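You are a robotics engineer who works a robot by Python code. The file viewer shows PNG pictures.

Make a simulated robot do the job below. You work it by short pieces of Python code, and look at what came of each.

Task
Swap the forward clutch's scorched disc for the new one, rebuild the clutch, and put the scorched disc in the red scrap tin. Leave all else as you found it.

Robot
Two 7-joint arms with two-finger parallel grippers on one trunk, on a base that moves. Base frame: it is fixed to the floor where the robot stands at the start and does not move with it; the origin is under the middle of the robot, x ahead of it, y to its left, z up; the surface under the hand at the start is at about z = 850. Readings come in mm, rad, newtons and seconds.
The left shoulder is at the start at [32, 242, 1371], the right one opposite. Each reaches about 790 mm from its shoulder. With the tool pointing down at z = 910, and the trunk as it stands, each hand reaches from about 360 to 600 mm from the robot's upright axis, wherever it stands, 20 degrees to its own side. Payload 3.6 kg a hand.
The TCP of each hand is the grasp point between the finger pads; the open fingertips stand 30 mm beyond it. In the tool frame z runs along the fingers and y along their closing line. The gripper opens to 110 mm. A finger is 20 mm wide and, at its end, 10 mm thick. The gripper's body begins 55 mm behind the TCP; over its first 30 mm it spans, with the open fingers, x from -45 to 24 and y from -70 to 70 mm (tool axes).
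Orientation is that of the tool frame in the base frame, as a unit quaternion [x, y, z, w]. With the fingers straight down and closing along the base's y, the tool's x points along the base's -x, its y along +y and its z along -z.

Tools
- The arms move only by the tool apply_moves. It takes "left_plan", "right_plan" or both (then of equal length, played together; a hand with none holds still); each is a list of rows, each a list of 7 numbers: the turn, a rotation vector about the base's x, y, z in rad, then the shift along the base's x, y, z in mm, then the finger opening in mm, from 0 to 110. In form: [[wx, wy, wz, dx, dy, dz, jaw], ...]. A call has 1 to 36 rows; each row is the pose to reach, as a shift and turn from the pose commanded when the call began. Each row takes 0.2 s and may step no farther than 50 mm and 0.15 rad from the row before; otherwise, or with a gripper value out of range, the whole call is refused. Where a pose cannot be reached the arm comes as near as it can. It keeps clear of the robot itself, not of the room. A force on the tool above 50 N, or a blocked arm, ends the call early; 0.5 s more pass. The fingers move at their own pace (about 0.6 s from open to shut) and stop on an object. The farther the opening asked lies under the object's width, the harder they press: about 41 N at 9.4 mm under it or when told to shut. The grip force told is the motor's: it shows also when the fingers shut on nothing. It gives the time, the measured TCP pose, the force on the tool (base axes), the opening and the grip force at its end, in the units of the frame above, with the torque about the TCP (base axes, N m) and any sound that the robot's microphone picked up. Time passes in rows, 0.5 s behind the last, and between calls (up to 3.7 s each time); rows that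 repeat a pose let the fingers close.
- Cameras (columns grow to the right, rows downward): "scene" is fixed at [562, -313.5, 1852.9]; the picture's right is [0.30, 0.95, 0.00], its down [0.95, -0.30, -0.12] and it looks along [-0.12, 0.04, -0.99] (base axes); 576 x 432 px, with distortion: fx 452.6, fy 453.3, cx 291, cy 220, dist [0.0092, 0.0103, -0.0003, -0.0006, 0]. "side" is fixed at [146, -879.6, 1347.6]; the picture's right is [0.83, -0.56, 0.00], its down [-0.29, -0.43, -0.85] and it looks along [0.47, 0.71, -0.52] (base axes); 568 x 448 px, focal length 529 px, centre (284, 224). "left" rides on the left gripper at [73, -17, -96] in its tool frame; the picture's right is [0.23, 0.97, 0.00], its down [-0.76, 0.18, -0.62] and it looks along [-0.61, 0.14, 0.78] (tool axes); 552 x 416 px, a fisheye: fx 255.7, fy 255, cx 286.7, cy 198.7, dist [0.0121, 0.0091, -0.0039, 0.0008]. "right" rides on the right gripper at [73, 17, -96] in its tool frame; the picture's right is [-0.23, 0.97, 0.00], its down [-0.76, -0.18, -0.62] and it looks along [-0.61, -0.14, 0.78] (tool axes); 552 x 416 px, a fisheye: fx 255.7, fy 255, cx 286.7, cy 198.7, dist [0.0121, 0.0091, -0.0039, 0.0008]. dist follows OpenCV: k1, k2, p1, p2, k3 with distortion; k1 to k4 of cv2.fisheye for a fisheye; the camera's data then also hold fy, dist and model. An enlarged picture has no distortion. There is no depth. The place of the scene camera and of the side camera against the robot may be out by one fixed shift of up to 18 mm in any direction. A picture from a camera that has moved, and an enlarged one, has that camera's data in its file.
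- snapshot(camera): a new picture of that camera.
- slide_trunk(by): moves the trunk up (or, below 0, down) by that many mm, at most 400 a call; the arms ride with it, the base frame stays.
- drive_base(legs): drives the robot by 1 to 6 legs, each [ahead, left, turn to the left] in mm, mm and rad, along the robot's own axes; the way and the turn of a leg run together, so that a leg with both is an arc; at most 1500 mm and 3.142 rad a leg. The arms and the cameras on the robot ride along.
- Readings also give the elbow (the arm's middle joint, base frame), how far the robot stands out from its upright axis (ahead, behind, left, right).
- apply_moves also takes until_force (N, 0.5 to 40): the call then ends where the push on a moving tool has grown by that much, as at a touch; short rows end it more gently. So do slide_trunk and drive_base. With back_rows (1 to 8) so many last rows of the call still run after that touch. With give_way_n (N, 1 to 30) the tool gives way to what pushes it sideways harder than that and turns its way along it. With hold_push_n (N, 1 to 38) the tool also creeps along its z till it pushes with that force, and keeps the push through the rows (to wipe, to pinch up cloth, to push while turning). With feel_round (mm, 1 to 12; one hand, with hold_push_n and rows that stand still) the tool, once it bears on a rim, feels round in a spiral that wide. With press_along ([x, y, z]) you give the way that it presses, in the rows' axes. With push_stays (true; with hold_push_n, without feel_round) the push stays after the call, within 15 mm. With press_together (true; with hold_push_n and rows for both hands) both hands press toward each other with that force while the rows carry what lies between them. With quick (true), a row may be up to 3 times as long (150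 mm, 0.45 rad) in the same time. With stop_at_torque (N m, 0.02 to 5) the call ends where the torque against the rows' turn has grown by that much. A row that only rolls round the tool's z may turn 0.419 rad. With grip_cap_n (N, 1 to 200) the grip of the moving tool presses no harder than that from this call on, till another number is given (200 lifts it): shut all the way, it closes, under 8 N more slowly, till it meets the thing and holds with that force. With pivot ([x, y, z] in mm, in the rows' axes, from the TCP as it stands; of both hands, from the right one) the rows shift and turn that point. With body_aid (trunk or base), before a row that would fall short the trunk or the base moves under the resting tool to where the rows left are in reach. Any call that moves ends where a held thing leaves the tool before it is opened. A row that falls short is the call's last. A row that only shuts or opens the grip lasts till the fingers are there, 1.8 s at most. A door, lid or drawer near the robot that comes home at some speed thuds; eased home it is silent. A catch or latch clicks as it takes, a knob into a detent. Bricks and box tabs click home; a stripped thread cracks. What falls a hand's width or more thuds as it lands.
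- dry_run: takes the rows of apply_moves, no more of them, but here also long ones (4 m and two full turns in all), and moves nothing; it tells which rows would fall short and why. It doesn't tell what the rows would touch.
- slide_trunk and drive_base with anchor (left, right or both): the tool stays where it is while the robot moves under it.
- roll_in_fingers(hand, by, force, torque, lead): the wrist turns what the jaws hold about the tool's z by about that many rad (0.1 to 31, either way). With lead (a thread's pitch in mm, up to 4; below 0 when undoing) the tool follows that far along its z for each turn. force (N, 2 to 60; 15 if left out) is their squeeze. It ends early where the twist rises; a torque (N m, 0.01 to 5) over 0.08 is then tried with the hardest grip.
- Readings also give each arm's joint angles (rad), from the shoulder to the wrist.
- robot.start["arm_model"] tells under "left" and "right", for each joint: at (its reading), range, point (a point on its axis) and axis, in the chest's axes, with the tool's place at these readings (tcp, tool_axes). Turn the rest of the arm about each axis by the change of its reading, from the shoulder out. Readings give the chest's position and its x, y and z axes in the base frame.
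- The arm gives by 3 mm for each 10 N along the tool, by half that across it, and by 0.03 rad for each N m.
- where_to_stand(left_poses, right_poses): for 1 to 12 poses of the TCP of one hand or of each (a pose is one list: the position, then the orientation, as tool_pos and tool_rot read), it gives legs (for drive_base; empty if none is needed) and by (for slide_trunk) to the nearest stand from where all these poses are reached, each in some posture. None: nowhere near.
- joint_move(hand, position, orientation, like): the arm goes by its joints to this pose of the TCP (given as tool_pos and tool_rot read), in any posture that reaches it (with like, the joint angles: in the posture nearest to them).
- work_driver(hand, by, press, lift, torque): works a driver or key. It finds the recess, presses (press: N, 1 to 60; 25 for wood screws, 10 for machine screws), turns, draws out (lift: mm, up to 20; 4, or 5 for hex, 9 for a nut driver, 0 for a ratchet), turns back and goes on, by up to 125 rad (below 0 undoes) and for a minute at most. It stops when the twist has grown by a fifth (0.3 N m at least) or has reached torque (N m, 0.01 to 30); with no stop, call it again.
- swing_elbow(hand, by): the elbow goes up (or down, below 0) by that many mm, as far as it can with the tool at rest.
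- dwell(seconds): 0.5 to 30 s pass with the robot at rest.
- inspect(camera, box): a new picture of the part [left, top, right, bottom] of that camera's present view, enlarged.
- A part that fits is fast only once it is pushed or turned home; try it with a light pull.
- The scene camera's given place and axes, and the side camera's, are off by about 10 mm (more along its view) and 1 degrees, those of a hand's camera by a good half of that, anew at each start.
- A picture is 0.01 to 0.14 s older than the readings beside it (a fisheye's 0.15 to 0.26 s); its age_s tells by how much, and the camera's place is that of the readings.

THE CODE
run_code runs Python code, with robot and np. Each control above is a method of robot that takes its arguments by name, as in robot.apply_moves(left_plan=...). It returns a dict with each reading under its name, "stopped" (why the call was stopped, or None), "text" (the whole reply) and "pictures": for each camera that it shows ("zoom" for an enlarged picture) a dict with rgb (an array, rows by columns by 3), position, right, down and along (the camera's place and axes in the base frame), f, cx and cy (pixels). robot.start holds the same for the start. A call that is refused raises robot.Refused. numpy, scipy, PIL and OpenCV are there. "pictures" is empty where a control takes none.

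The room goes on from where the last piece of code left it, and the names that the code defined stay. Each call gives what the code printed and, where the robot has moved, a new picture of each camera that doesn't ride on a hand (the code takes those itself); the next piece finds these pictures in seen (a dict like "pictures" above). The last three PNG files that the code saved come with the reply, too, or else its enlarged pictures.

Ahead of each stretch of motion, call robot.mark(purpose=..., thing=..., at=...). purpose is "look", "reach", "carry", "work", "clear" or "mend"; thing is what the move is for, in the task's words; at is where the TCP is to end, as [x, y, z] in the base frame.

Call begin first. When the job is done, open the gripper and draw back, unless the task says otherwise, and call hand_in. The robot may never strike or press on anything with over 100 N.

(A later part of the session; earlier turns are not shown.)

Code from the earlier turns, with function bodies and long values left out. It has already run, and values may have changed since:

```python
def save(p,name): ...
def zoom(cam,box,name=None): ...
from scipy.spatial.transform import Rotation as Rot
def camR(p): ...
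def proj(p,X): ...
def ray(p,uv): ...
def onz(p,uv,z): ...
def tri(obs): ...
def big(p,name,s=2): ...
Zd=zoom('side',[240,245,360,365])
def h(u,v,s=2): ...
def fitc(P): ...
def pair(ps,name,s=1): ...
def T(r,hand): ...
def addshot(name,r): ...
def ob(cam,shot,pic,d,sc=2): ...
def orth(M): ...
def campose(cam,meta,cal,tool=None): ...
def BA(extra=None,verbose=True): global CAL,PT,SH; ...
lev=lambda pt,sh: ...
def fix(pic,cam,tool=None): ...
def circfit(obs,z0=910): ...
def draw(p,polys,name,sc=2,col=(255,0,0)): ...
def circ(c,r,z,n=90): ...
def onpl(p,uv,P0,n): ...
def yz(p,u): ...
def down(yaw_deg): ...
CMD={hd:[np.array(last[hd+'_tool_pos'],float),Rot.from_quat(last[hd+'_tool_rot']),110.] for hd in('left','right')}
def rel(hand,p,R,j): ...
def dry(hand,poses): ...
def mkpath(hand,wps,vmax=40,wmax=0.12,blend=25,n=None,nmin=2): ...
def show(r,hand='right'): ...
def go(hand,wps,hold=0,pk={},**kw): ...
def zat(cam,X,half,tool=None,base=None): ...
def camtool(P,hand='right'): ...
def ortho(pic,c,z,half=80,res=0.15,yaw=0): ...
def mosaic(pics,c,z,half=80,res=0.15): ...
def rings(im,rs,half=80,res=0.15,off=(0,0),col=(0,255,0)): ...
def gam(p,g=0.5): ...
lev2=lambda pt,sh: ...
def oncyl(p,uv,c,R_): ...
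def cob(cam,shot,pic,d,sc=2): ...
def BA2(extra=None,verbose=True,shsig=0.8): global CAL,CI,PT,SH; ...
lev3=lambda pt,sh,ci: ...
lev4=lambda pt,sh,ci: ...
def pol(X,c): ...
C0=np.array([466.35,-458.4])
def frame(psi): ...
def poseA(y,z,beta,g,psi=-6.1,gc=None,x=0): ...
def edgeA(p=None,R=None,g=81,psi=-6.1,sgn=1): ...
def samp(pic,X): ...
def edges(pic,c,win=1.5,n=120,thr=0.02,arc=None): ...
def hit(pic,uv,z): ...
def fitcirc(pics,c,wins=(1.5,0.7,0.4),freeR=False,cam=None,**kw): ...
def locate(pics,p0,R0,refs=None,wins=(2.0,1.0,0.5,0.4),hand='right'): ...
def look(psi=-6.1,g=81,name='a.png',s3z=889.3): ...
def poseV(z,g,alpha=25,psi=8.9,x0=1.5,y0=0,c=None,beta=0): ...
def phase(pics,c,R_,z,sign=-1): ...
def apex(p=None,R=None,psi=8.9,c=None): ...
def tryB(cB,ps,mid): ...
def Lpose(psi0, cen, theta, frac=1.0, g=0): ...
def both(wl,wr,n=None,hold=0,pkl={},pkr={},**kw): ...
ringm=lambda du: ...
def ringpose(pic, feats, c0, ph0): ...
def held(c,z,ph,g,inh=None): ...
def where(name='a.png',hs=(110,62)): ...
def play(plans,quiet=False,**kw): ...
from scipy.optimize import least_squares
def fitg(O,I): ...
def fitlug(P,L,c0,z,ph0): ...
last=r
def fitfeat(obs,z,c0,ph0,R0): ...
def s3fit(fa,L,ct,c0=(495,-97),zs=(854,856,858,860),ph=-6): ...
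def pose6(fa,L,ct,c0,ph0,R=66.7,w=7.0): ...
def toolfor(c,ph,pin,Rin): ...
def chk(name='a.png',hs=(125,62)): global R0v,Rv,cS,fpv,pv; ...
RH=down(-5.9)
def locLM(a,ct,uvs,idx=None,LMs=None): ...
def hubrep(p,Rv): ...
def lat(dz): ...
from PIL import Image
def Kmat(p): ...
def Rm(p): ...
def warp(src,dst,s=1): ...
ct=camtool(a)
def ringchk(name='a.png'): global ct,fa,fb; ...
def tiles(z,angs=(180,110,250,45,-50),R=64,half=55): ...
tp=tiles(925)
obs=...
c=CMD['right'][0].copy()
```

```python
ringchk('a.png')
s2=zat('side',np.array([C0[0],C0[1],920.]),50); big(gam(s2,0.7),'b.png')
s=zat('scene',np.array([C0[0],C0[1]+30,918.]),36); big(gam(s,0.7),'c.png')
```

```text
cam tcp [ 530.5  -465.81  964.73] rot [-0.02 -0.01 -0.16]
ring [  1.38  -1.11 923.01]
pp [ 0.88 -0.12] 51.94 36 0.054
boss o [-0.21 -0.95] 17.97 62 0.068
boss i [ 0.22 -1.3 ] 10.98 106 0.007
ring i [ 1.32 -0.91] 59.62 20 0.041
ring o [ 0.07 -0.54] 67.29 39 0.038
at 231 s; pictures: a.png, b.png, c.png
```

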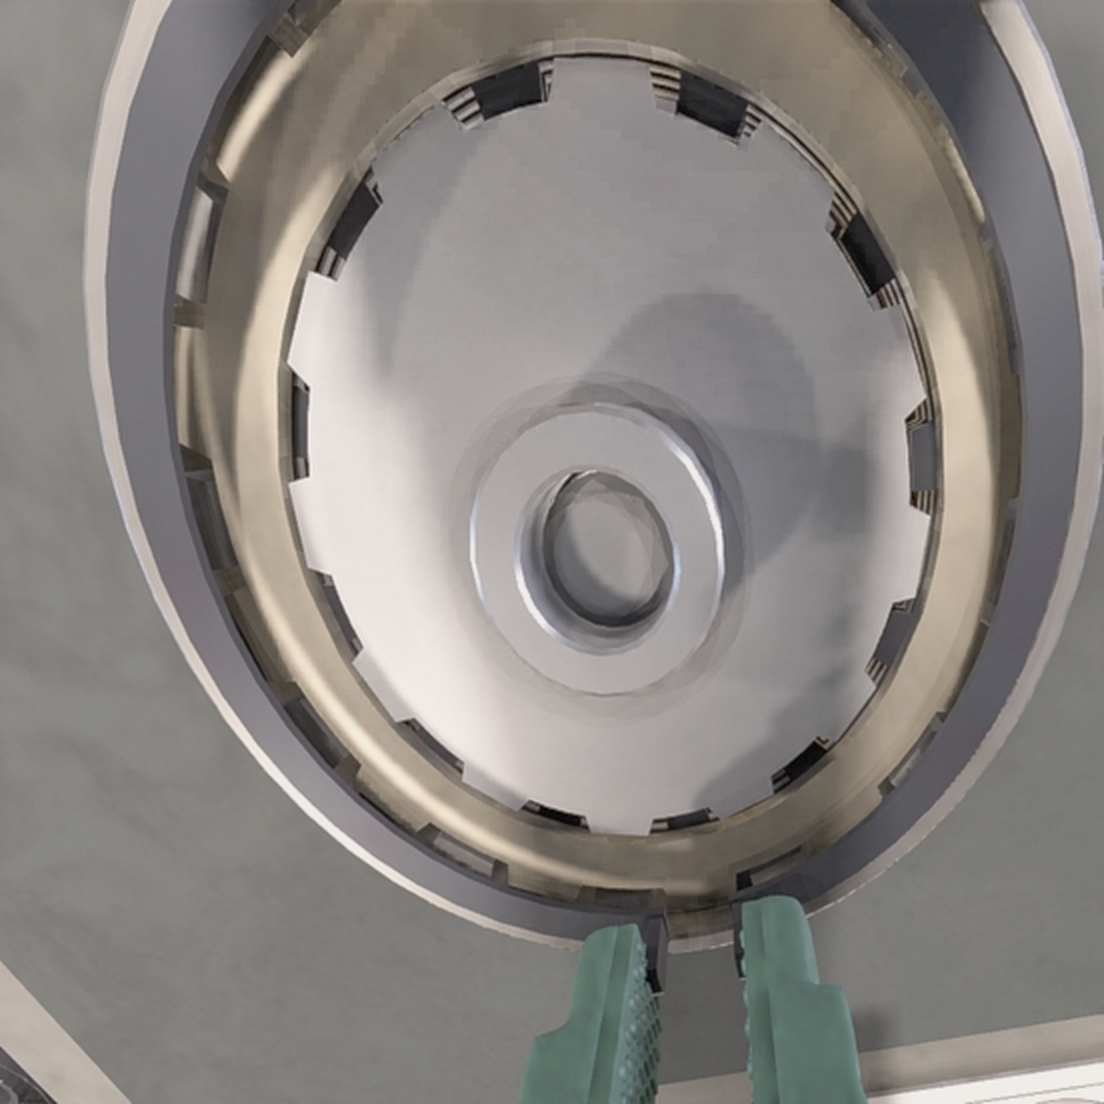

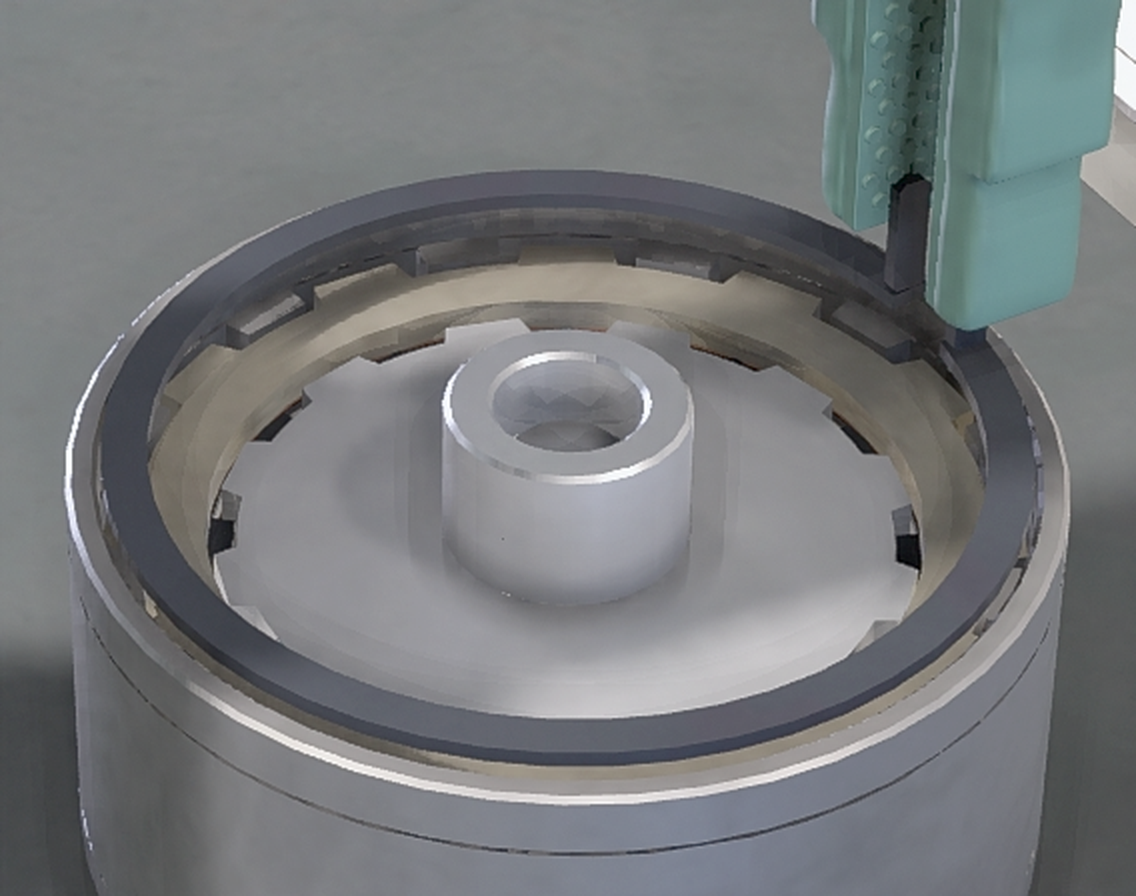

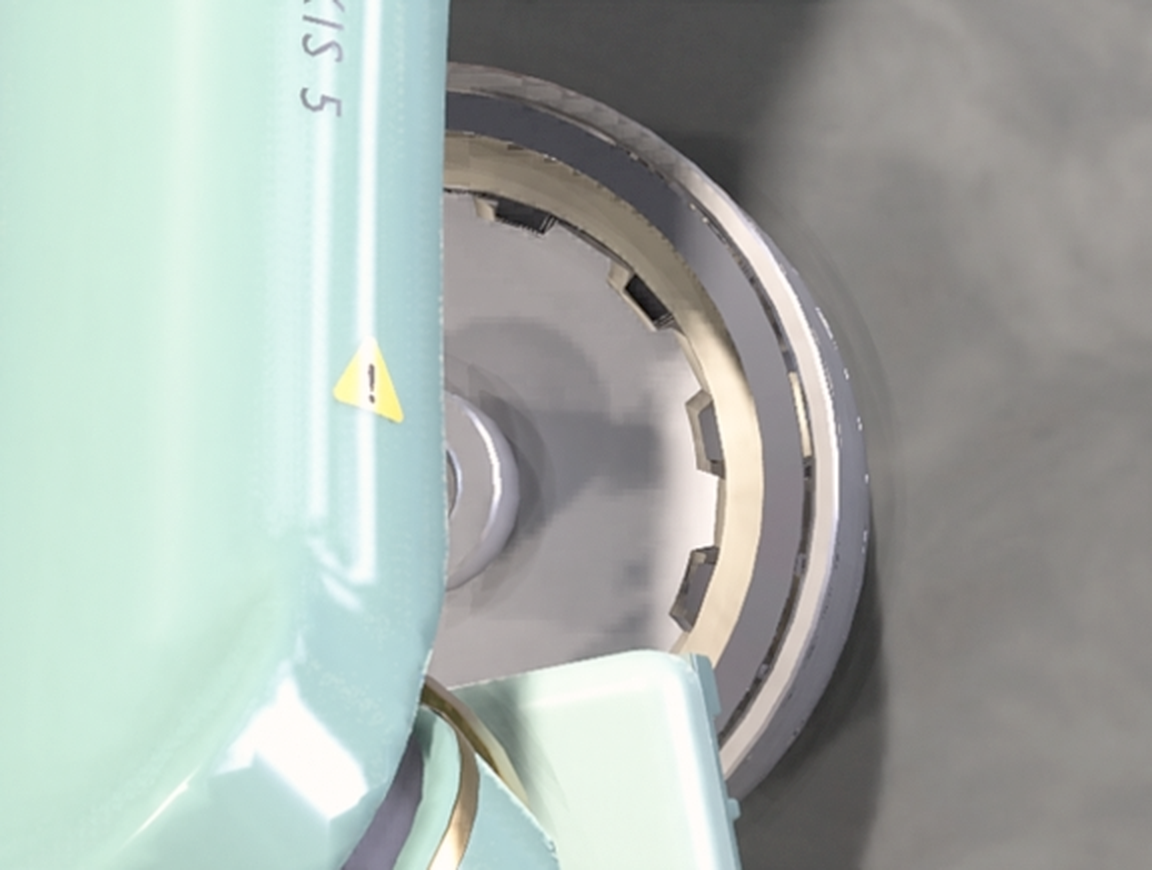

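```python
c=CMD['right'][0].copy()
r=play({'right':[(c+[0,0,-dz],RH,0) for dz in (1.2,2.6,4.2,6,7.8,9.4,10.8,12,13.2,14.4,15.6,16.8)]},until_force=4)
print(CMD['right'][0]-c); print(r['text'][-250:])
```

```text
t 233.7 right pos [ 531.9 -464.   953.6] err [2.5 0.4 0. ] [ 0.    0.   -0.17] F [-1.1, 0.5, 1.4] M [0.06, -0.12, -0.02] gap 17.8 gf 41.1 STOP: stopped in row 10 (right hand): the force on the tool changed by as much as was asked; the commanded pose now lies on the row's line, as far along as the tool got [('heard', 'snap')]
[  0.    0.  -10.1]
.9967, -0.0001, -0.0811], [0.0001, 1.0, -0.0001], [0.0811, 0.0001, 0.9967]]
heard: snap
stopped in row 10 (right hand): the force on the tool changed by as much as was asked; the commanded pose now lies on the row's line, as far along as the tool got
at 234 s; pictures: scene, side
```

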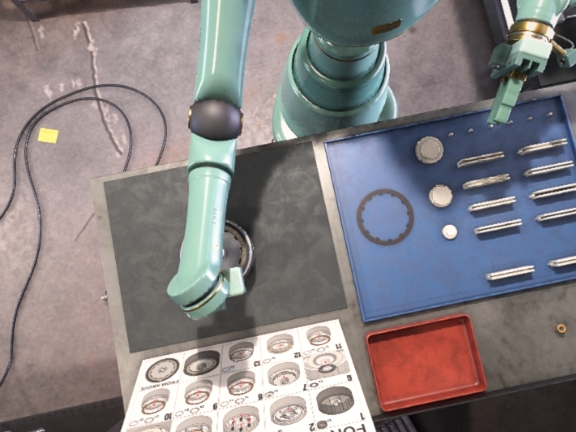

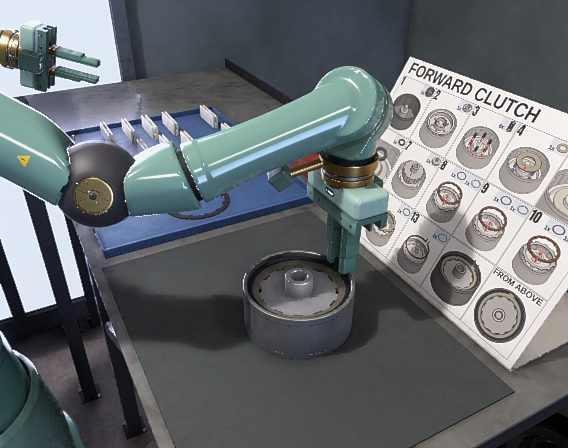

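```python
now=zat('side',np.array([C0[0],C0[1],905.]),55)
i1=warp(Zd,now,1.8); i2=warp(now,now,1.8)
Image.fromarray(np.vstack([i1[70:630],i2[70:630]])).save('b.png')
tl=T(last,'right')
a=zat('right',np.array([C0[0],C0[1],912.]),170,tool=tl); big(gam(a,0.7),'a.png')
```

```text
at 234 s; pictures: b.png, a.png
```

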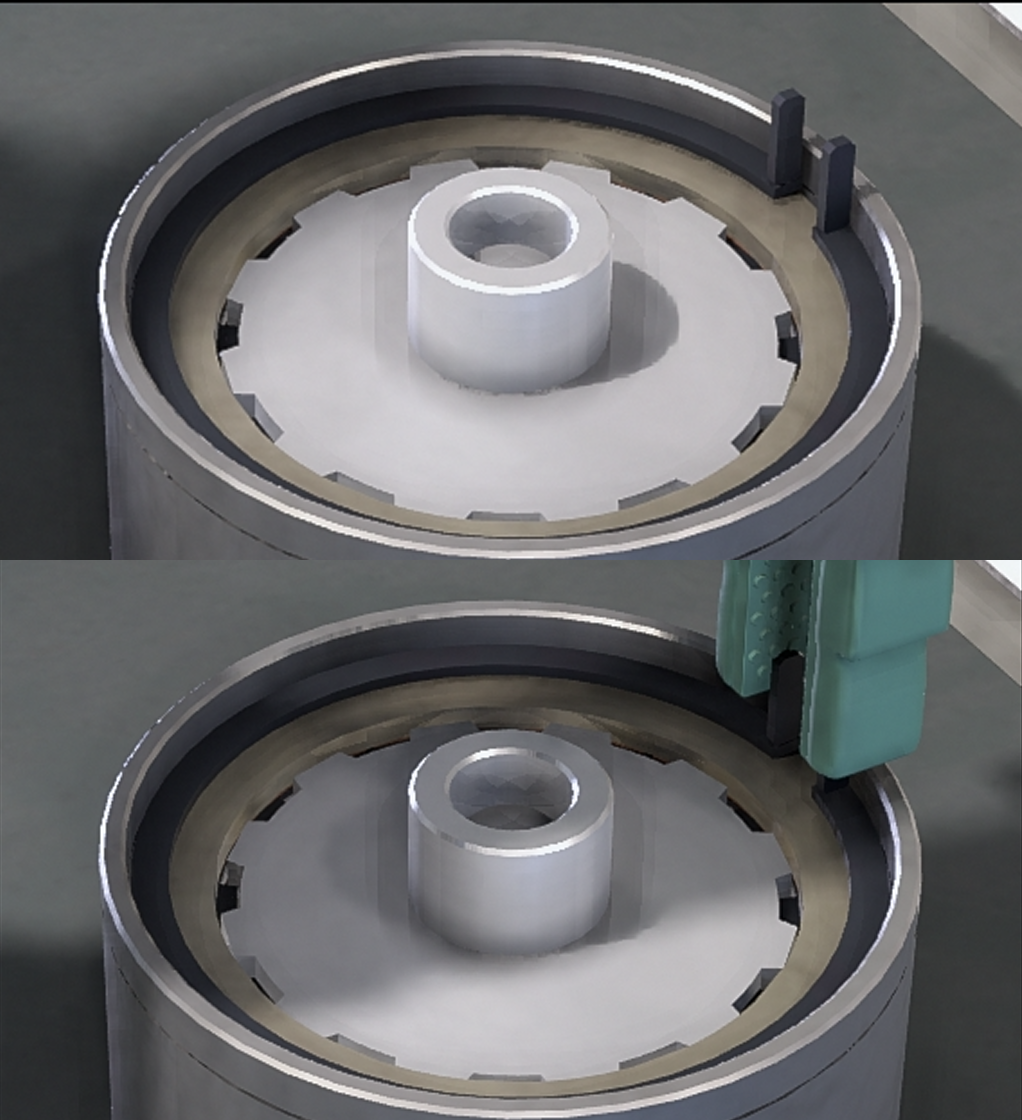

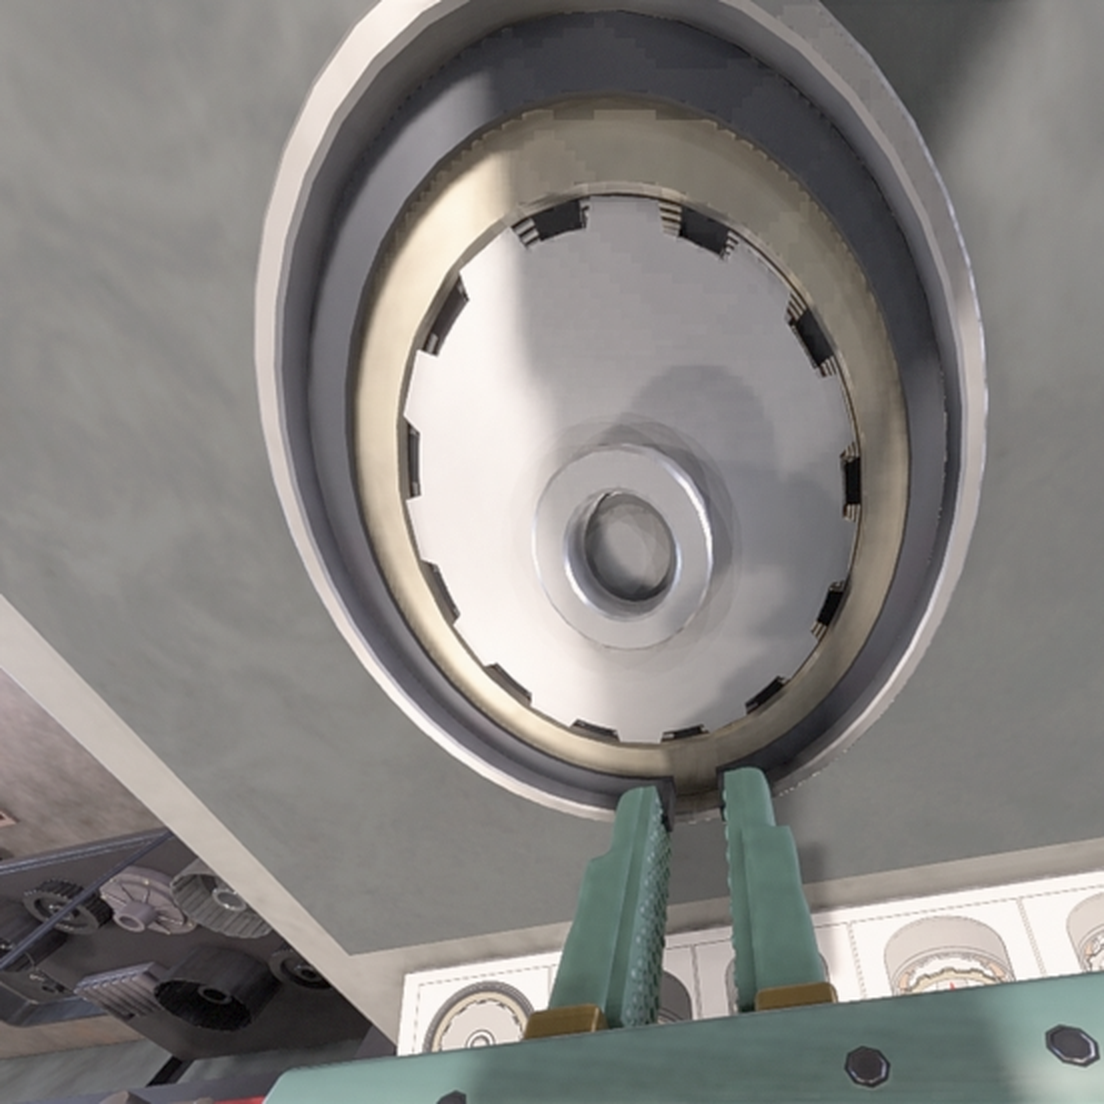

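```python
sc=robot.snapshot(camera='scene')['pictures']['scene']
zt_=zoom('scene',[340,290,510,425]); zt=fix(zt_,'scene'); big(zt,'a.png')
for yaw in (-6,24,54):
    q=down(yaw).as_quat()
    for x in (800,):
        try:
            r=robot.where_to_stand(right_poses=[[x,-115,886,*map(float,q)],[x,-115,935,*map(float,q)]])
            print(yaw,x,{k:v for k,v in r.items() if k in('legs','by')},r['text'][:300])
        except Exception as e: print(e)
```

```text
-6 800 {'legs': [[0.0, -75.0, 0.0], [0.0, 0.0, 1.047]], 'by': -200.0} legs: [[0.0, -75.0, 0.0], [0.0, 0.0, 1.047]]
by: -200.0
24 800 {'legs': [[0.0, -75.0, 0.0], [0.0, 0.0, 1.047]], 'by': -200.0} legs: [[0.0, -75.0, 0.0], [0.0, 0.0, 1.047]]
by: -200.0
54 800 {'legs': [[0.0, -75.0, 0.0], [0.0, 0.0, 1.047]], 'by': -200.0} legs: [[0.0, -75.0, 0.0], [0.0, 0.0, 1.047]]
by: -200.0
at 234 s; pictures: scene, side, a.png
```

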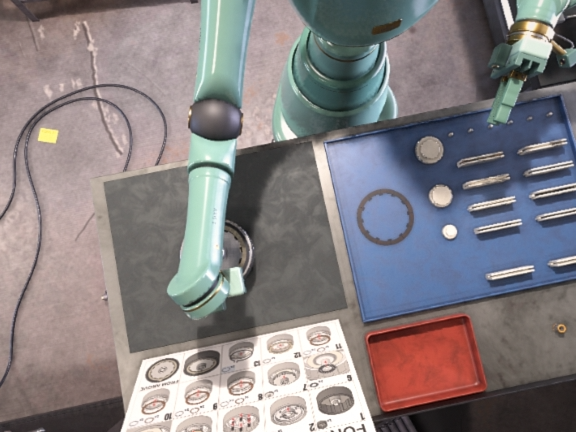

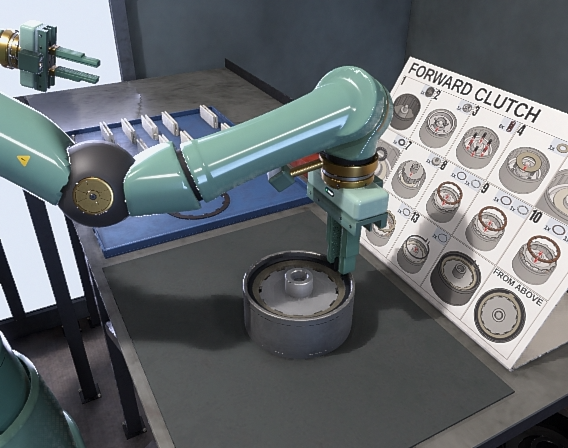

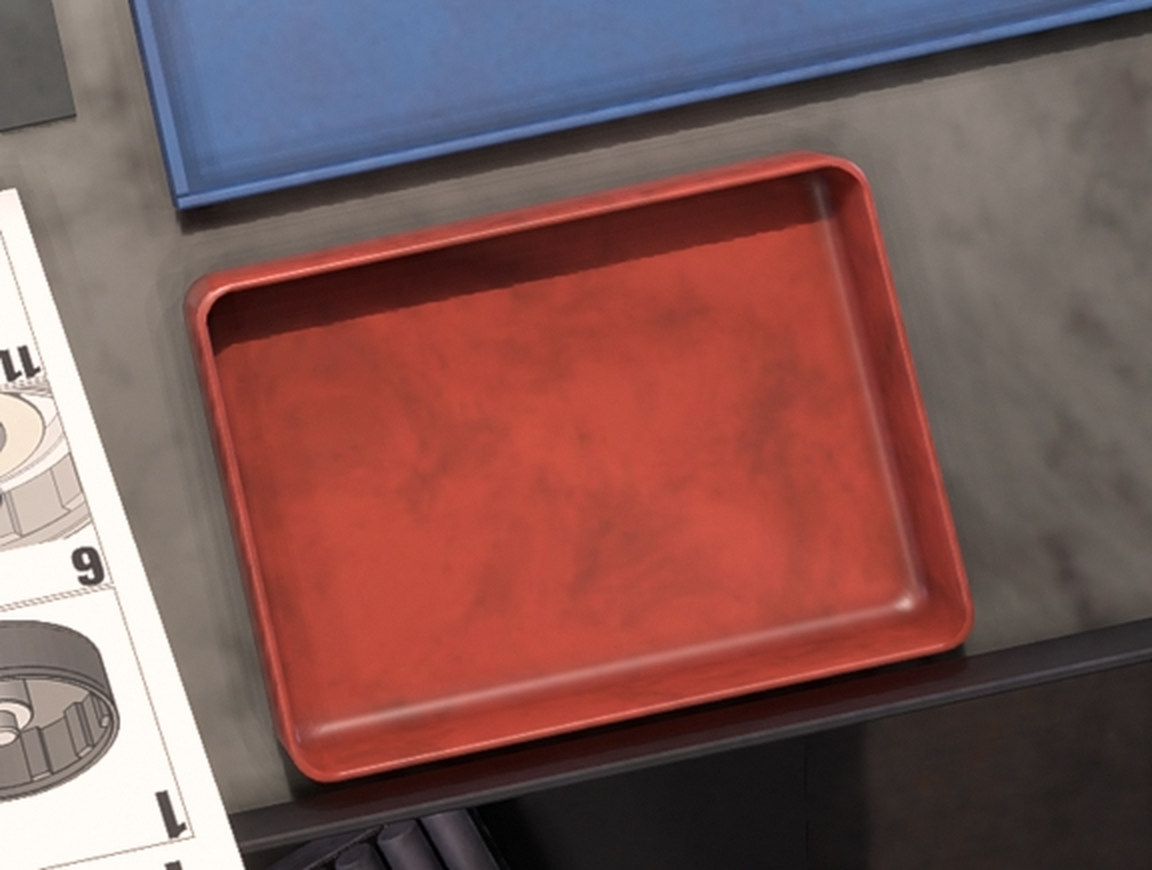

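```python
for pts in ([(216,292),(862,172),(968,640),(312,780)],):
    for z in (882,):
        print([np.round(onz(zt,h(*u),z)[:2],1) for u in pts])
def wts(x,y,z=886,yaw=0,pitch=0,extra=[]):
    q=(Rot.from_euler('z',yaw,degrees=True)*Rot.from_euler('y',-pitch,degrees=True)*down(0)).as_quat()
    r=robot.where_to_stand(right_poses=[[x,y,z,*map(float,q)],[x,y,z+40,*map(float,q)]]+extra)
    print((x,y,z,yaw,pitch),r.get('legs'),r.get('by'))
for x in (660,700,740,770,785,800):
    wts(x,-115)
for y in (-150,-80):
    wts(798,y)
for pt in (8,15,25): wts(798,-125,pitch=pt)
am=robot.start['arm_model']['right']; print(am)
print(robot.start['chest position'],robot.start['chest axes'],robot.start['stands out'])
```

```text
[array([ 719.3, -210.4]), array([746.4,  -1.3]), array([891.9, -19.9]), array([ 869.4, -229.9])]
(660, -115, 886, 0, 0) [[0.0, 0.0, 0.262]] -300.0
(700, -115, 886, 0, 0) [[0.0, 0.0, 0.524]] -200.0
(740, -115, 886, 0, 0) [[0.0, 0.0, 1.047]] -200.0
(770, -115, 886, 0, 0) [[0.0, -75.0, 0.0], [0.0, 0.0, 1.047]] -200.0
(785, -115, 886, 0, 0) [[0.0, -75.0, 0.0], [0.0, 0.0, 1.047]] -200.0
(800, -115, 886, 0, 0) [[0.0, -75.0, 0.0], [0.0, 0.0, 1.047]] -300.0
(798, -150, 886, 0, 0) [[0.0, -150.0, 0.0], [0.0, 0.0, 1.047]] -300.0
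(798, -80, 886, 0, 0) [[0.0, -75.0, 0.0], [0.0, 0.0, 1.047]] -300.0
(798, -125, 886, 0, 8) [[0.0, -75.0, 0.0], [0.0, 0.0, 1.047]] -200.0
(798, -125, 886, 0, 15) [[0.0, -75.0, 0.0], [0.0, 0.0, 1.047]] -200.0
(798, -125, 886, 0, 25) [[0.0, 0.0, 0.524]] -300.0
{'at': [-0.05149, 0.81821, -0.00628, 2.45533, 2.81487, 2.86007, 2.54556], 'range': [[-1.15192, 2.96706], [-0.40143, 2.56563], [-2.56563, 2.56563], [0.03491, 2.51327], [-2.86234, 2.86234], [-2.86234, 2.86234], [-3.00197, 3.00197]], 'point': [[19.6, -173.5, 0.3], [19.6, -241.5, 0.3], [16.3, -309.8, -63.6], [37.8, -469.1, -214.3], [120.5, -430.2, -182.8], [249.7, -319.1, -86.3], [251.5, -319.1, -141.2]], 'axis': [[0.0, -1.0, 0.0002], [-0.9987, 0.0, 0.0511], [-0.0349, -0.73, -0.6825], [0.0436, -0.6834, 0.7287], [0.6597, 0.5675, 0.4927], [0.5027, 0.7167, -0.4834], [0.0336, 0.0002, -0.9994]], 'slides': [False, False, False, False, False, False, False], 'tcp': [256.1, -319.1, -276.2], 'tool_axes': [[-0.9994, 0.0001, -0.0336], [0.0001, 1.0, 0.0002], [0.0336, 0.0002, -0.9994]]}
[11.9, 0.1, 1371.4] [[0.9994, 0.0, -0.0332], [0.0, 1.0, 0.0002], [0.0332, -0.0002, 0.9994]] [380.0, 278.0, 322.0, 547.0]
at 234 s; pictures: scene, side
```

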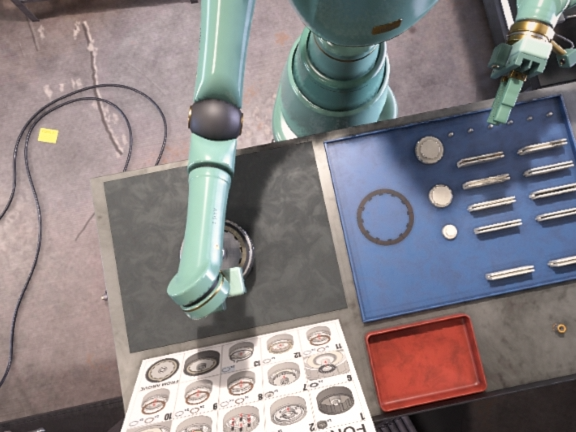

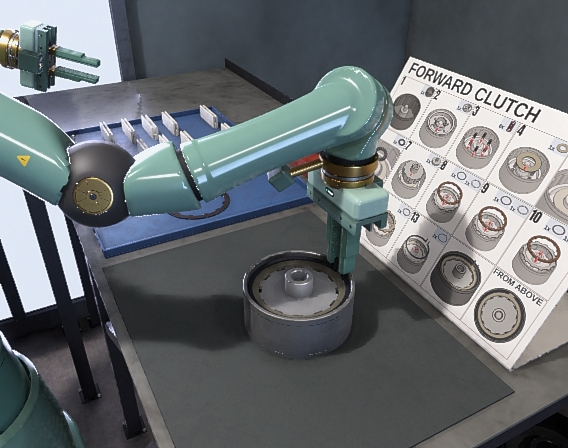

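```python
def FK(q,chest,hand='right'):
    m=robot.start['arm_model'][hand]
    R=np.eye(3); t=np.zeros(3); pts=[]
    for i in range(7):
        p=np.array(m['point'][i]); ax=np.array(m['axis'][i]); ax=ax/np.linalg.norm(ax)
        pts.append(R@p+t)
        Ri=Rot.from_rotvec(ax*(q[i]-m['at'][i])).as_matrix()
        t=t+R@(p-Ri@p); R=R@Ri
    tcp=R@np.array(m['tcp'])+t; Rt=R@np.array(m['tool_axes']).T
    cp,cR=chest
    return cp+cR@tcp, cR@Rt, [cp+cR@p for p in pts]
def chestat(dz,head=0,bx=0,by=0):
    k=-dz/100.
    p=np.array([29+17*k,0.5,1274.1-97.5*k]); Rp=Rot.from_euler('y',4.66+2.8*k,degrees=True); Rz=Rot.from_euler('z',head,degrees=True)
    return Rz.apply(p)+[bx,by,0],(Rz*Rp).as_matrix()
q0=np.array(last['right_joint angles']); p,R,pts=FK(q0,chestat(0)); print(p,last['right_tool_pos'],pts[3],last['right_elbow'])
rng=np.array(robot.start['arm_model']['right']['range'])
def maxreach(dz,head,y=-115,z=886,pitch=0,bx=0,by=0,yaw=None):
    ch=chestat(dz,head,bx,by); zt_=Rot.from_euler('y',-pitch,degrees=True).apply([0,0,-1.])
    best=None
    for q_ in (q0,np.array([1.2,0.3,0.3,0.5,2.2,1.8,2.0]),np.array([0.9,0.8,0,0.4,2.5,1.6,1.5])):
        def f(q):
            p,R,_=FK(q,ch); return np.r_[(p[0]-900)*0.02,p[1]-y,p[2]-z,(R[:,2]-zt_)*300]
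        lo=rng[:,0]+0.05; lo[3]=0.15
        s=least_squares(f,np.clip(q_,lo+1e-3,rng[:,1]-0.06),bounds=(lo,rng[:,1]-0.05))
        p,R,pts=FK(s.x,ch)
        if np.abs(s.fun[1:]).max()<1 and (best is None or p[0]>best[0][0]): best=(p,s.x,pts)
    return best
for dz,head in ((0,0),(-100,45),(0,60),(-100,60),(-200,60),(-100,75),(-200,75),(-200,45)):
    o=[maxreach(dz,head,z=z) for z in (886,925)]
    print(dz,head,[None if b is None else round(b[0][0]) for b in o],np.round(o[0][1],2),'elbow',np.round(o[0][2][3]),'sh',np.round(o[0][2][1]))
```

```text
[ 530.96946981 -463.1107939   954.19423795] [531.9, -464.0, 953.6] [ 263.72215051 -368.88238591 1084.28555152] [264.1, -369.1, 1080.9]
0 0 [604, 617] [ 1.22 -0.19 -0.24  0.19  2.81  1.6   2.28] elbow [ 337. -175. 1171.] sh [  49. -241. 1273.]
-100 45 [811, 817] [1.35 0.74 0.25 0.19 2.56 1.82 2.18] elbow [ 526. -119. 1123.] sh [ 217. -124. 1174.]
0 60 [802, 814] [0.9  0.93 1.01 0.19 2.33 1.59 2.26] elbow [ 529.  -97. 1171.] sh [ 233.  -78. 1273.]
-100 60 [834, 839] [1.15 1.06 0.53 0.19 2.53 1.82 2.09] elbow [ 549.  -90. 1123.] sh [ 241.  -64. 1174.]
-200 60 [849, 848] [1.52 1.14 0.25 0.19 2.41 2.06 2.03] elbow [ 561.  -83. 1076.] sh [ 250.  -49. 1076.]
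-100 75 [833, 838] [0.43 1.3  1.43 0.19 2.41 1.82 2.17] elbow [ 553.  -59. 1123.] sh [2.500e+02 1.000e+00 1.174e+03]
-200 75 [842, 841] [0.63 1.47 1.17 0.19 2.39 2.06 2.03] elbow [ 560.  -52. 1076.] sh [ 254.   17. 1076.]
-200 45 [831, 830] [1.62 0.78 0.13 0.19 2.41 2.06 2.05] elbow [ 542. -114. 1076.] sh [ 229. -112. 1076.]
at 234 s; pictures: none, as the robot has not moved
```

```python
big(gam(robot.start['pictures']['left'],0.7),'a.png'); print(robot.start['left_tool_pos'],robot.start['pictures']['left']['position'])
z1=zoom('scene',[400,0,576,132]); big(gam(z1,0.6),'b.png')
z2=zoom('side',[0,0,200,300]); big(gam(z2,0.6),'c.png')
```

```text
[283.8, -23.1, 1097.5] [ 211.5  -40.6 1192. ]
at 234 s; pictures: a.png, b.png, c.png
```

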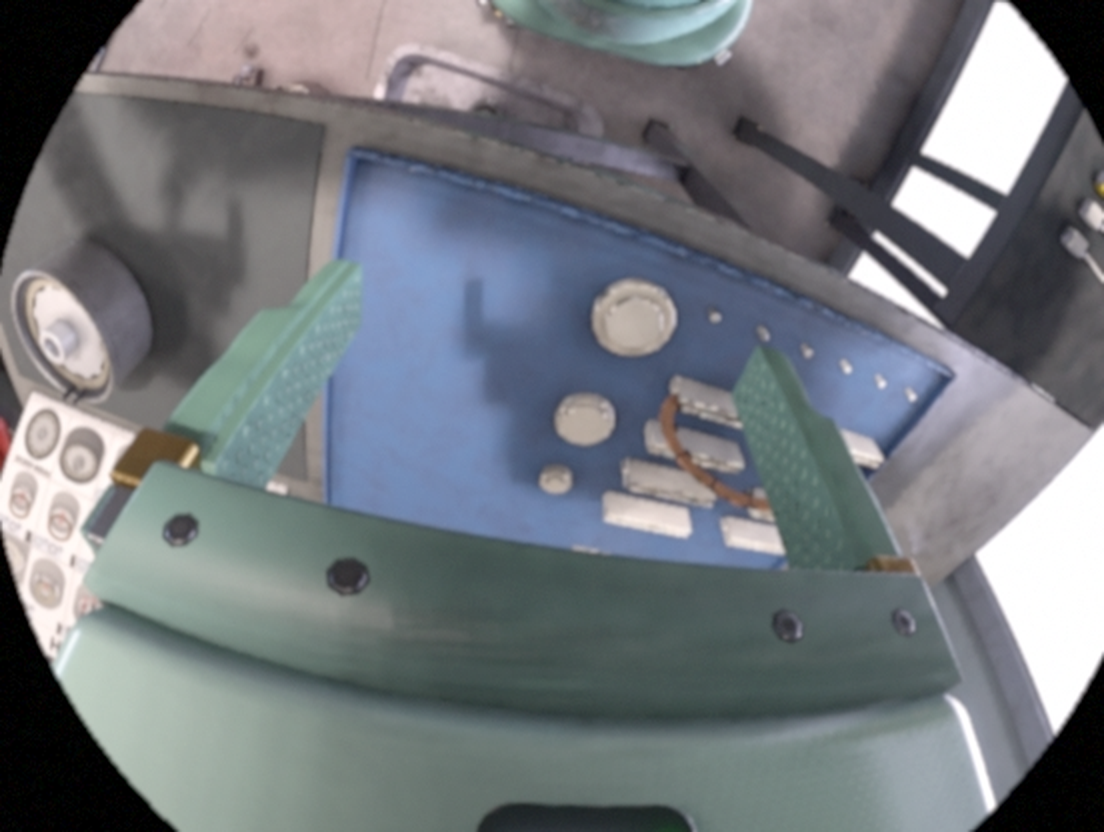

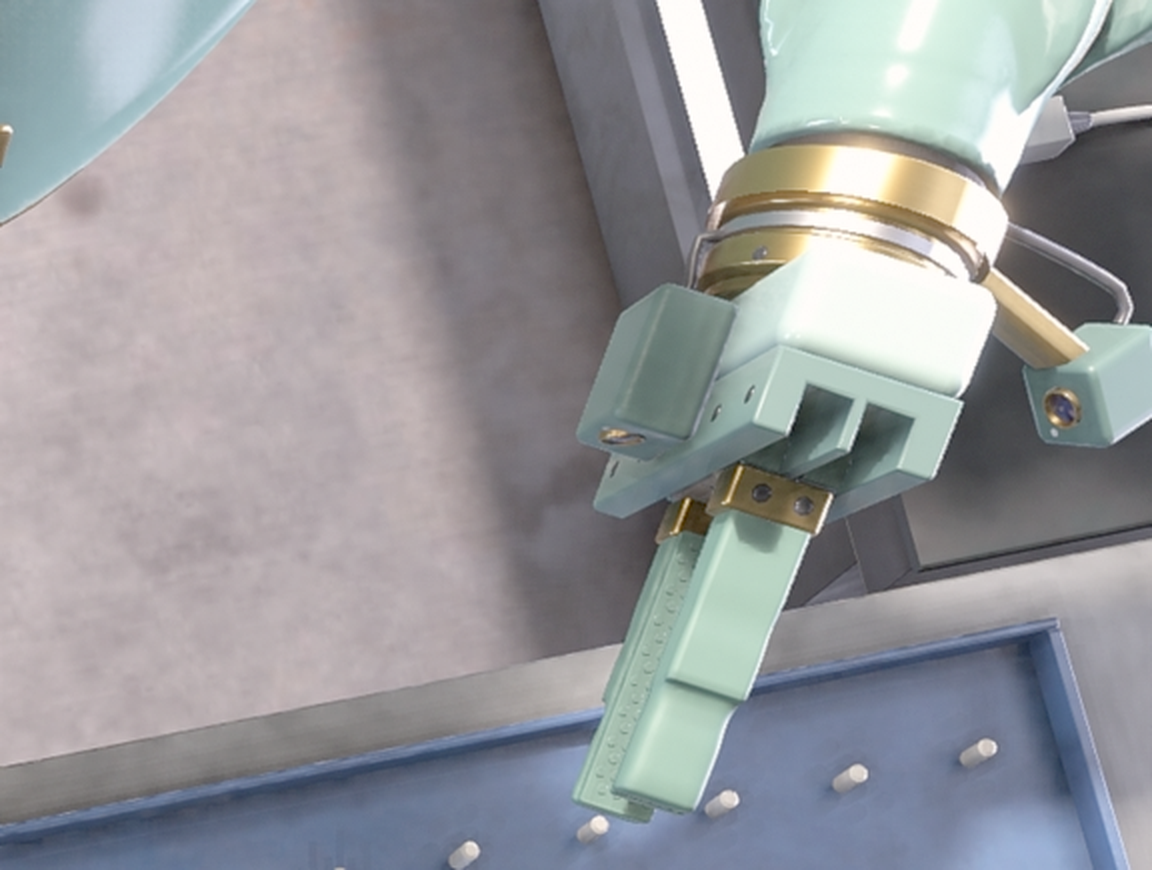

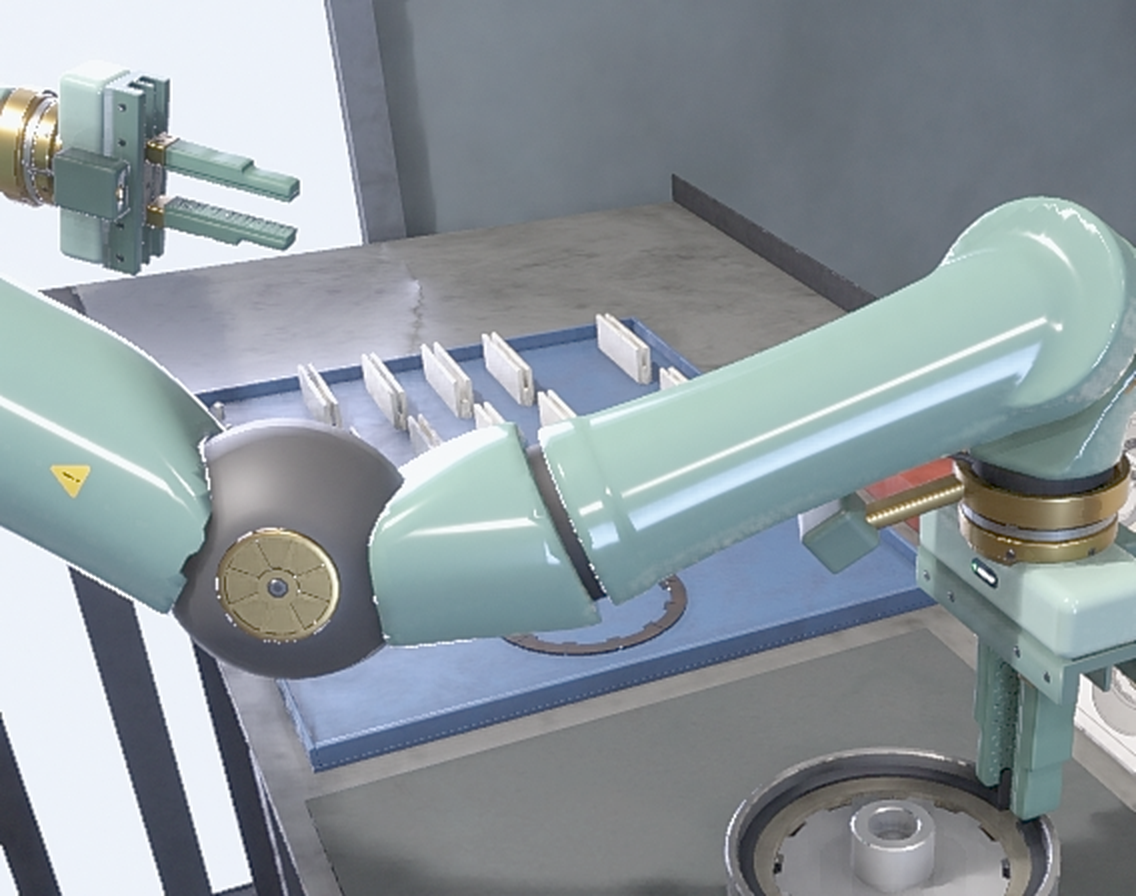

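```python
Pz=fix(z1,'scene')
for u in [(540,0),(622,305),(660,0),(714,195)]:
    print(u,[np.round(onz(Pz,h(*u),z)[:2]) for z in (0,60)])
for u in [(850,520),(870,590),(1040,150)]:
    print('side table',u,np.round(onz(Pz,h(*u),850)[:2]))
Ps=fix(z2,'side')
for u in [(45,291),(360,244),(672,203)]: print('table far edge',np.round(onz(Ps,h(*u),850)[:2]))
ql=np.array(last['left_joint angles']); p,R,pts=FK(ql,chestat(0),'left')
for x in pts+[p]: print(np.round(x),round(np.hypot(x[0],x[1])),round(np.degrees(np.arctan2(x[1],x[0]))))
```

```text
(540, 0) [array([-323.,  819.]), array([-295.,  782.])]
(622, 305) [array([-108.,  795.]), array([-86., 759.])]
(660, 0) [array([-299.,  895.]), array([-271.,  855.])]
(714, 195) [array([-161.,  880.]), array([-137.,  840.])]
side table (850, 520) [297. 324.]
side table (870, 590) [323. 321.]
side table (1040, 150) [190. 437.]
table far edge [339. 737.]
table far edge [636. 712.]
table far edge [973. 663.]
[  49.  174. 1273.] 181 74
[  49.  242. 1273.] 247 79
[  96.  323. 1262.] 336 73
[ 224.  496. 1218.] 544 66
[ 244.  412. 1176.] 479 59
[ 238.  223. 1122.] 326 43
[ 281.  192. 1108.] 340 34
[ 386.  115. 1074.] 403 17
at 234 s; pictures: none, as the robot has not moved
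```

```python
robot.mark(purpose='clear',thing='snap ring',at=[529,-464,985])
c=CMD['right'][0].copy()
r=play({'right':[(c,RH,32),(c+[0,0,1],RH,32)]})
RY8=down(-8)
robot.mark(purpose='reach',thing='scorched disc',at=[495,-93,884])
w=[(np.array([c[0],c[1],984.]),RH,32),(np.array([510,-260,968.]),RY8,66),(np.array([494,-110,935.]),RY8,66),(np.array([493.5,-92.5,916.]),RY8,66),(np.array([493.5,-92.5,896.]),RY8,66)]
ps=mkpath('right',w,vmax=42,blend=14)
ps=[(q[0],q[1],32 if i<3 else 66) for i,q in enumerate(ps)]
for q in ps: print(np.round(q[0],1),q[2])
r=play({'right':ps})
```

```text
t 234.8 right pos [ 531.4 -463.   954.4] err [ 2.   1.4 -0.2] [ 0.    0.   -0.17] F [0.1, -0.3, -0.1] M [0.0, 0.02, 0.01] gap 31.9 gf 0.1 STOP: None []
[ 529.4 -464.4  966.7] 32
[ 528.4 -454.3  982.6] 32
[ 525.1 -419.5  980.5] 32
[ 521.8 -383.9  977.7] 66
[ 518.4 -348.4  974.9] 66
[ 515.  -312.9  972.1] 66
[ 511.7 -277.4  969.4] 66
[ 508.1 -242.3  964.1] 66
[ 504.4 -207.5  956.5] 66
[ 500.7 -172.8  948.8] 66
[ 497.  -138.   941.2] 66
[ 494.  -105.7  929.3] 66
[493.5 -92.9 907.9] 66
[493.5 -92.5 896. ] 66
t 238.1 right pos [496.9 -91.8 895.5] err [ 3.4  0.7 -0.5] [ 0.21 -0.24 -0.26] F [0.2, 0.5, -0.7] M [-0.01, -0.02, 0.0] gap 65.8 gf 0.0 STOP: None []
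at 238 s; pictures: scene, side
```

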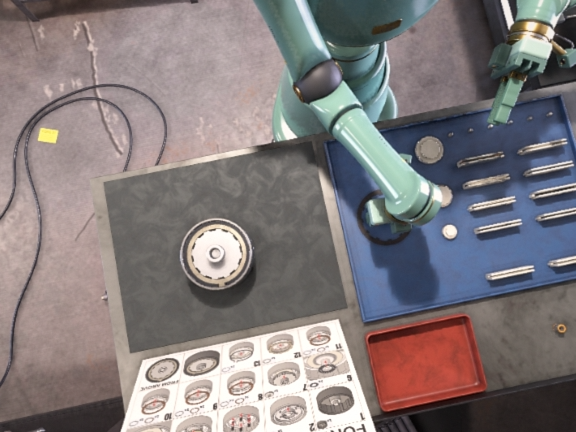

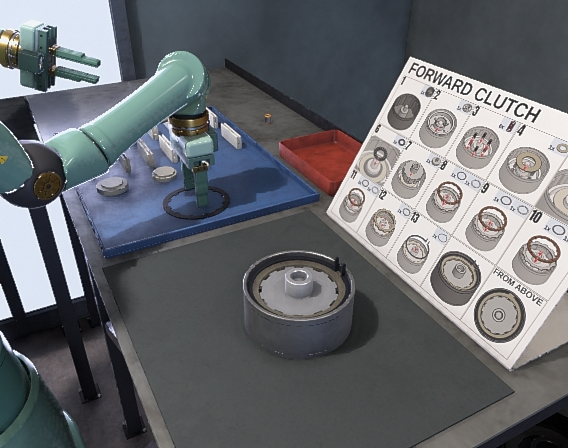

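```python
tl=T(last,'right')
a=zat('right',np.array([494,-93,856.]),120,tool=tl)
ct=camtool(a); print(ct[0], tl[0])
fa=fix(a,'right',ct)
big(gam(fa,0.6),'a.png')
now=zat('side',np.array([C0[0],C0[1],905.]),55)
i1=warp(Zd,now,1.8); i2=warp(now,now,1.8)
Image.fromarray(np.vstack([i1[70:630],i2[70:630]])).save('b.png')
```

```text
[494.9114278  -92.63105069 893.76183931] [496.9 -91.8 895.5]
at 238 s; pictures: a.png, b.png
```

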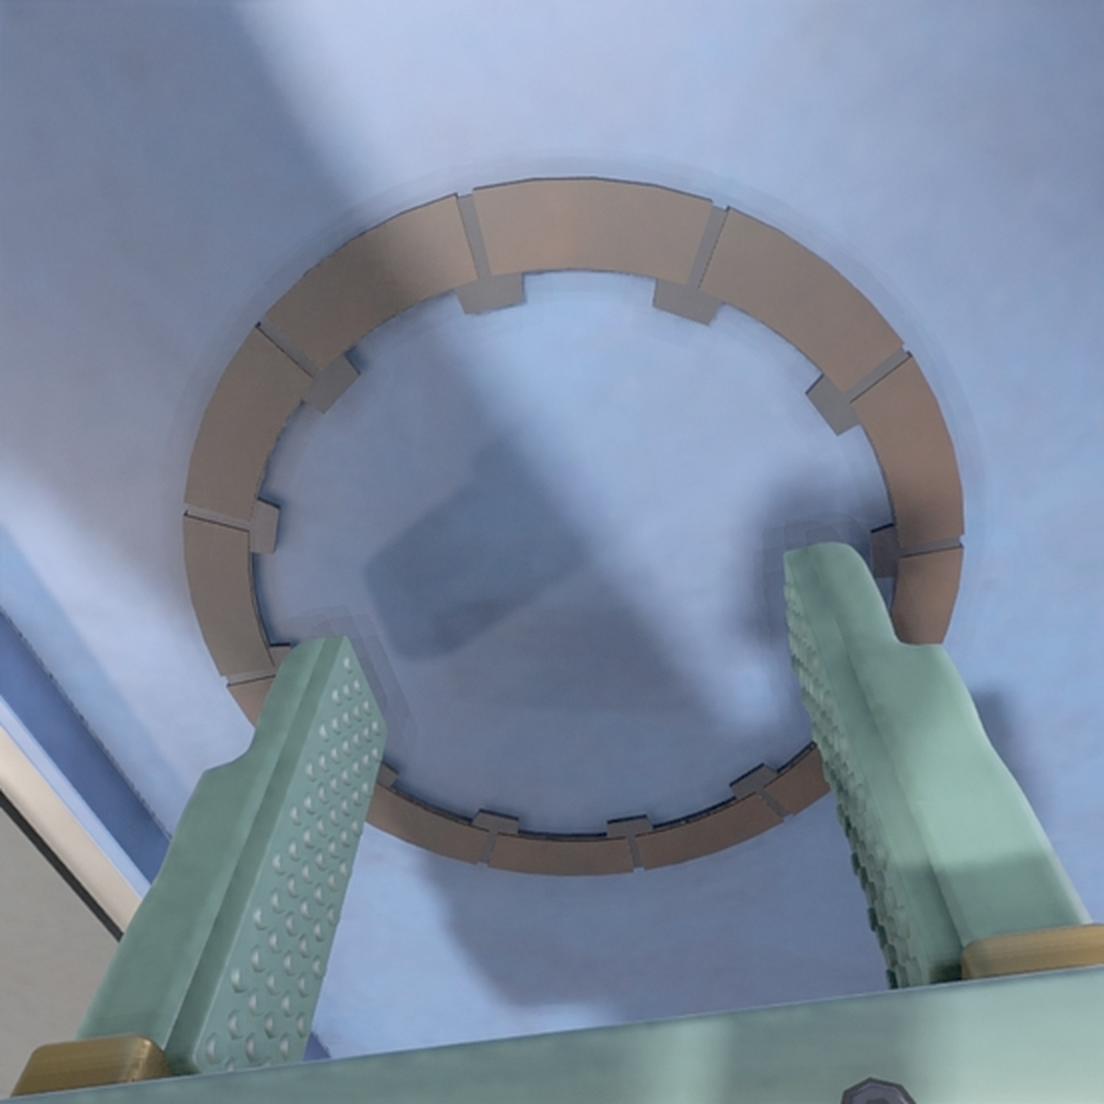

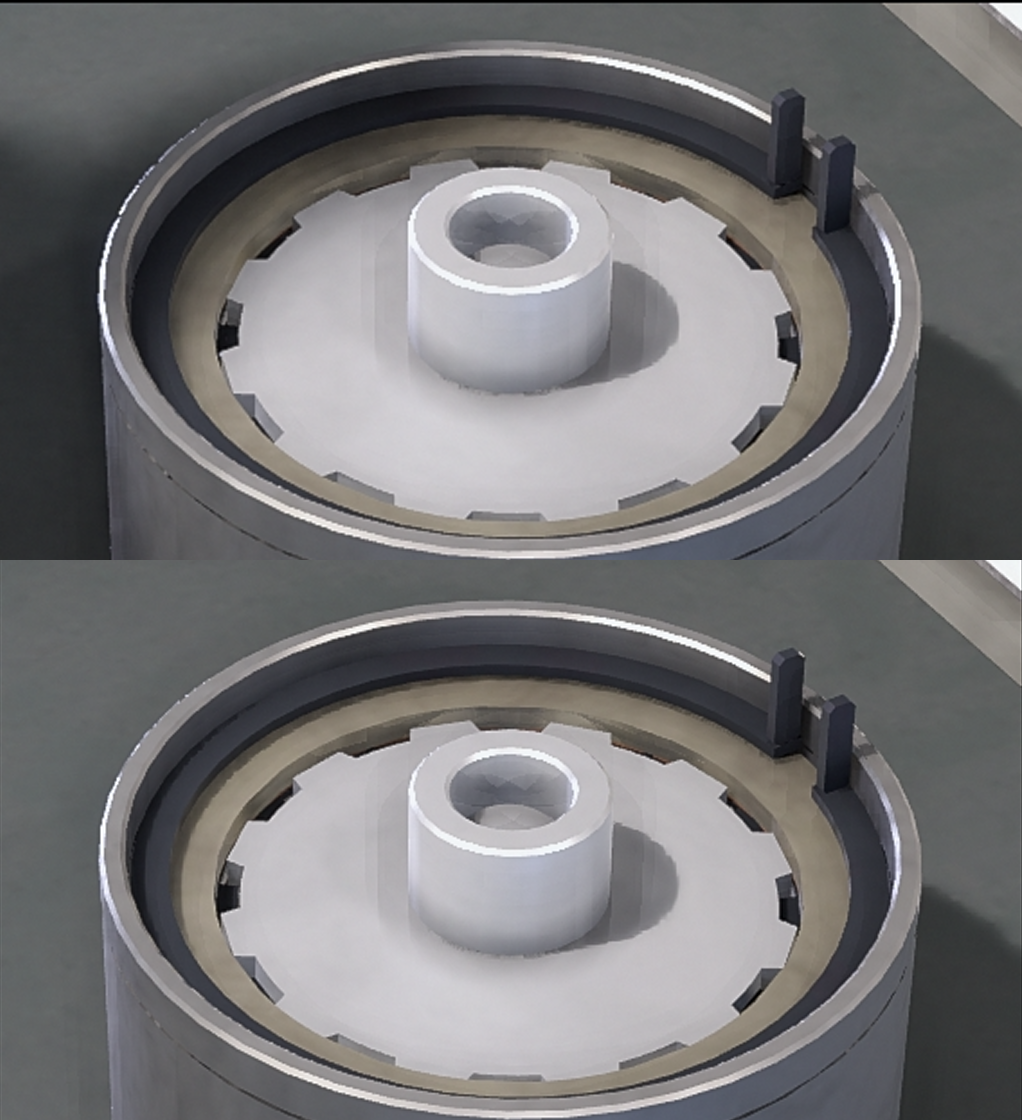

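```python
TT=[((466,313),(524,302)),((653,305),(710,324)),((807,393),(838,434)),((360,376),(324,414)),((279,514),(273,553)),((479,813),(518,820)),((608,825),(647,819)),((730,786),(764,766))]
res=[(z,fitfeat([(fa,l) for l in TT],z,(494,-93),-8,48.4)[0]) for z in (851,853,855,857)]
zt2=np.interp(-48.45,[-q[1][3] for q in res],[q[0] for q in res]); x=fitfeat([(fa,l) for l in TT],zt2,(494,-93),-8,48.4); print(zt2,x)
d=np.r_[x[0][:2],zt2]-ct[0]; print(d)
drop=-d[2]-30+2.0
if np.hypot(d[0],d[1])<3 and 8<drop<16:
    c=CMD['right'][0].copy()+np.array([d[0],d[1],0]); Rg=down(float(x[0][2]))
    dzs=[drop*0.25,drop*0.55,drop-2.5,drop-1.2,drop,drop+1,drop+2,drop+3,drop+4]
    r=play({'right':[(c+[0,0,-dz],Rg,68) for dz in dzs]},until_force=3)
    print(CMD['right'][0]-c)
```

```text
853.4722222222222 (array([494.92, -92.27,  -8.04,  48.45]), np.float64(0.13))
[ 8.57219635e-03  3.61050688e-01 -4.02896171e+01]
t 239.8 right pos [496.6 -92.  884.3] err [ 3.1  0.1 -0. ] [ 0.1  -0.24 -0.22] F [-0.1, -1.4, 1.1] M [-0.07, 0.02, -0.01] gap 68.1 gf 0.1 STOP: stopped in row 6 (right hand): the force on the tool changed by as much as was asked; the commanded pose now lies on the row's line, as far along as the tool got []
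[  0.           0.         -11.68961708]
at 240 s; pictures: scene, side
```

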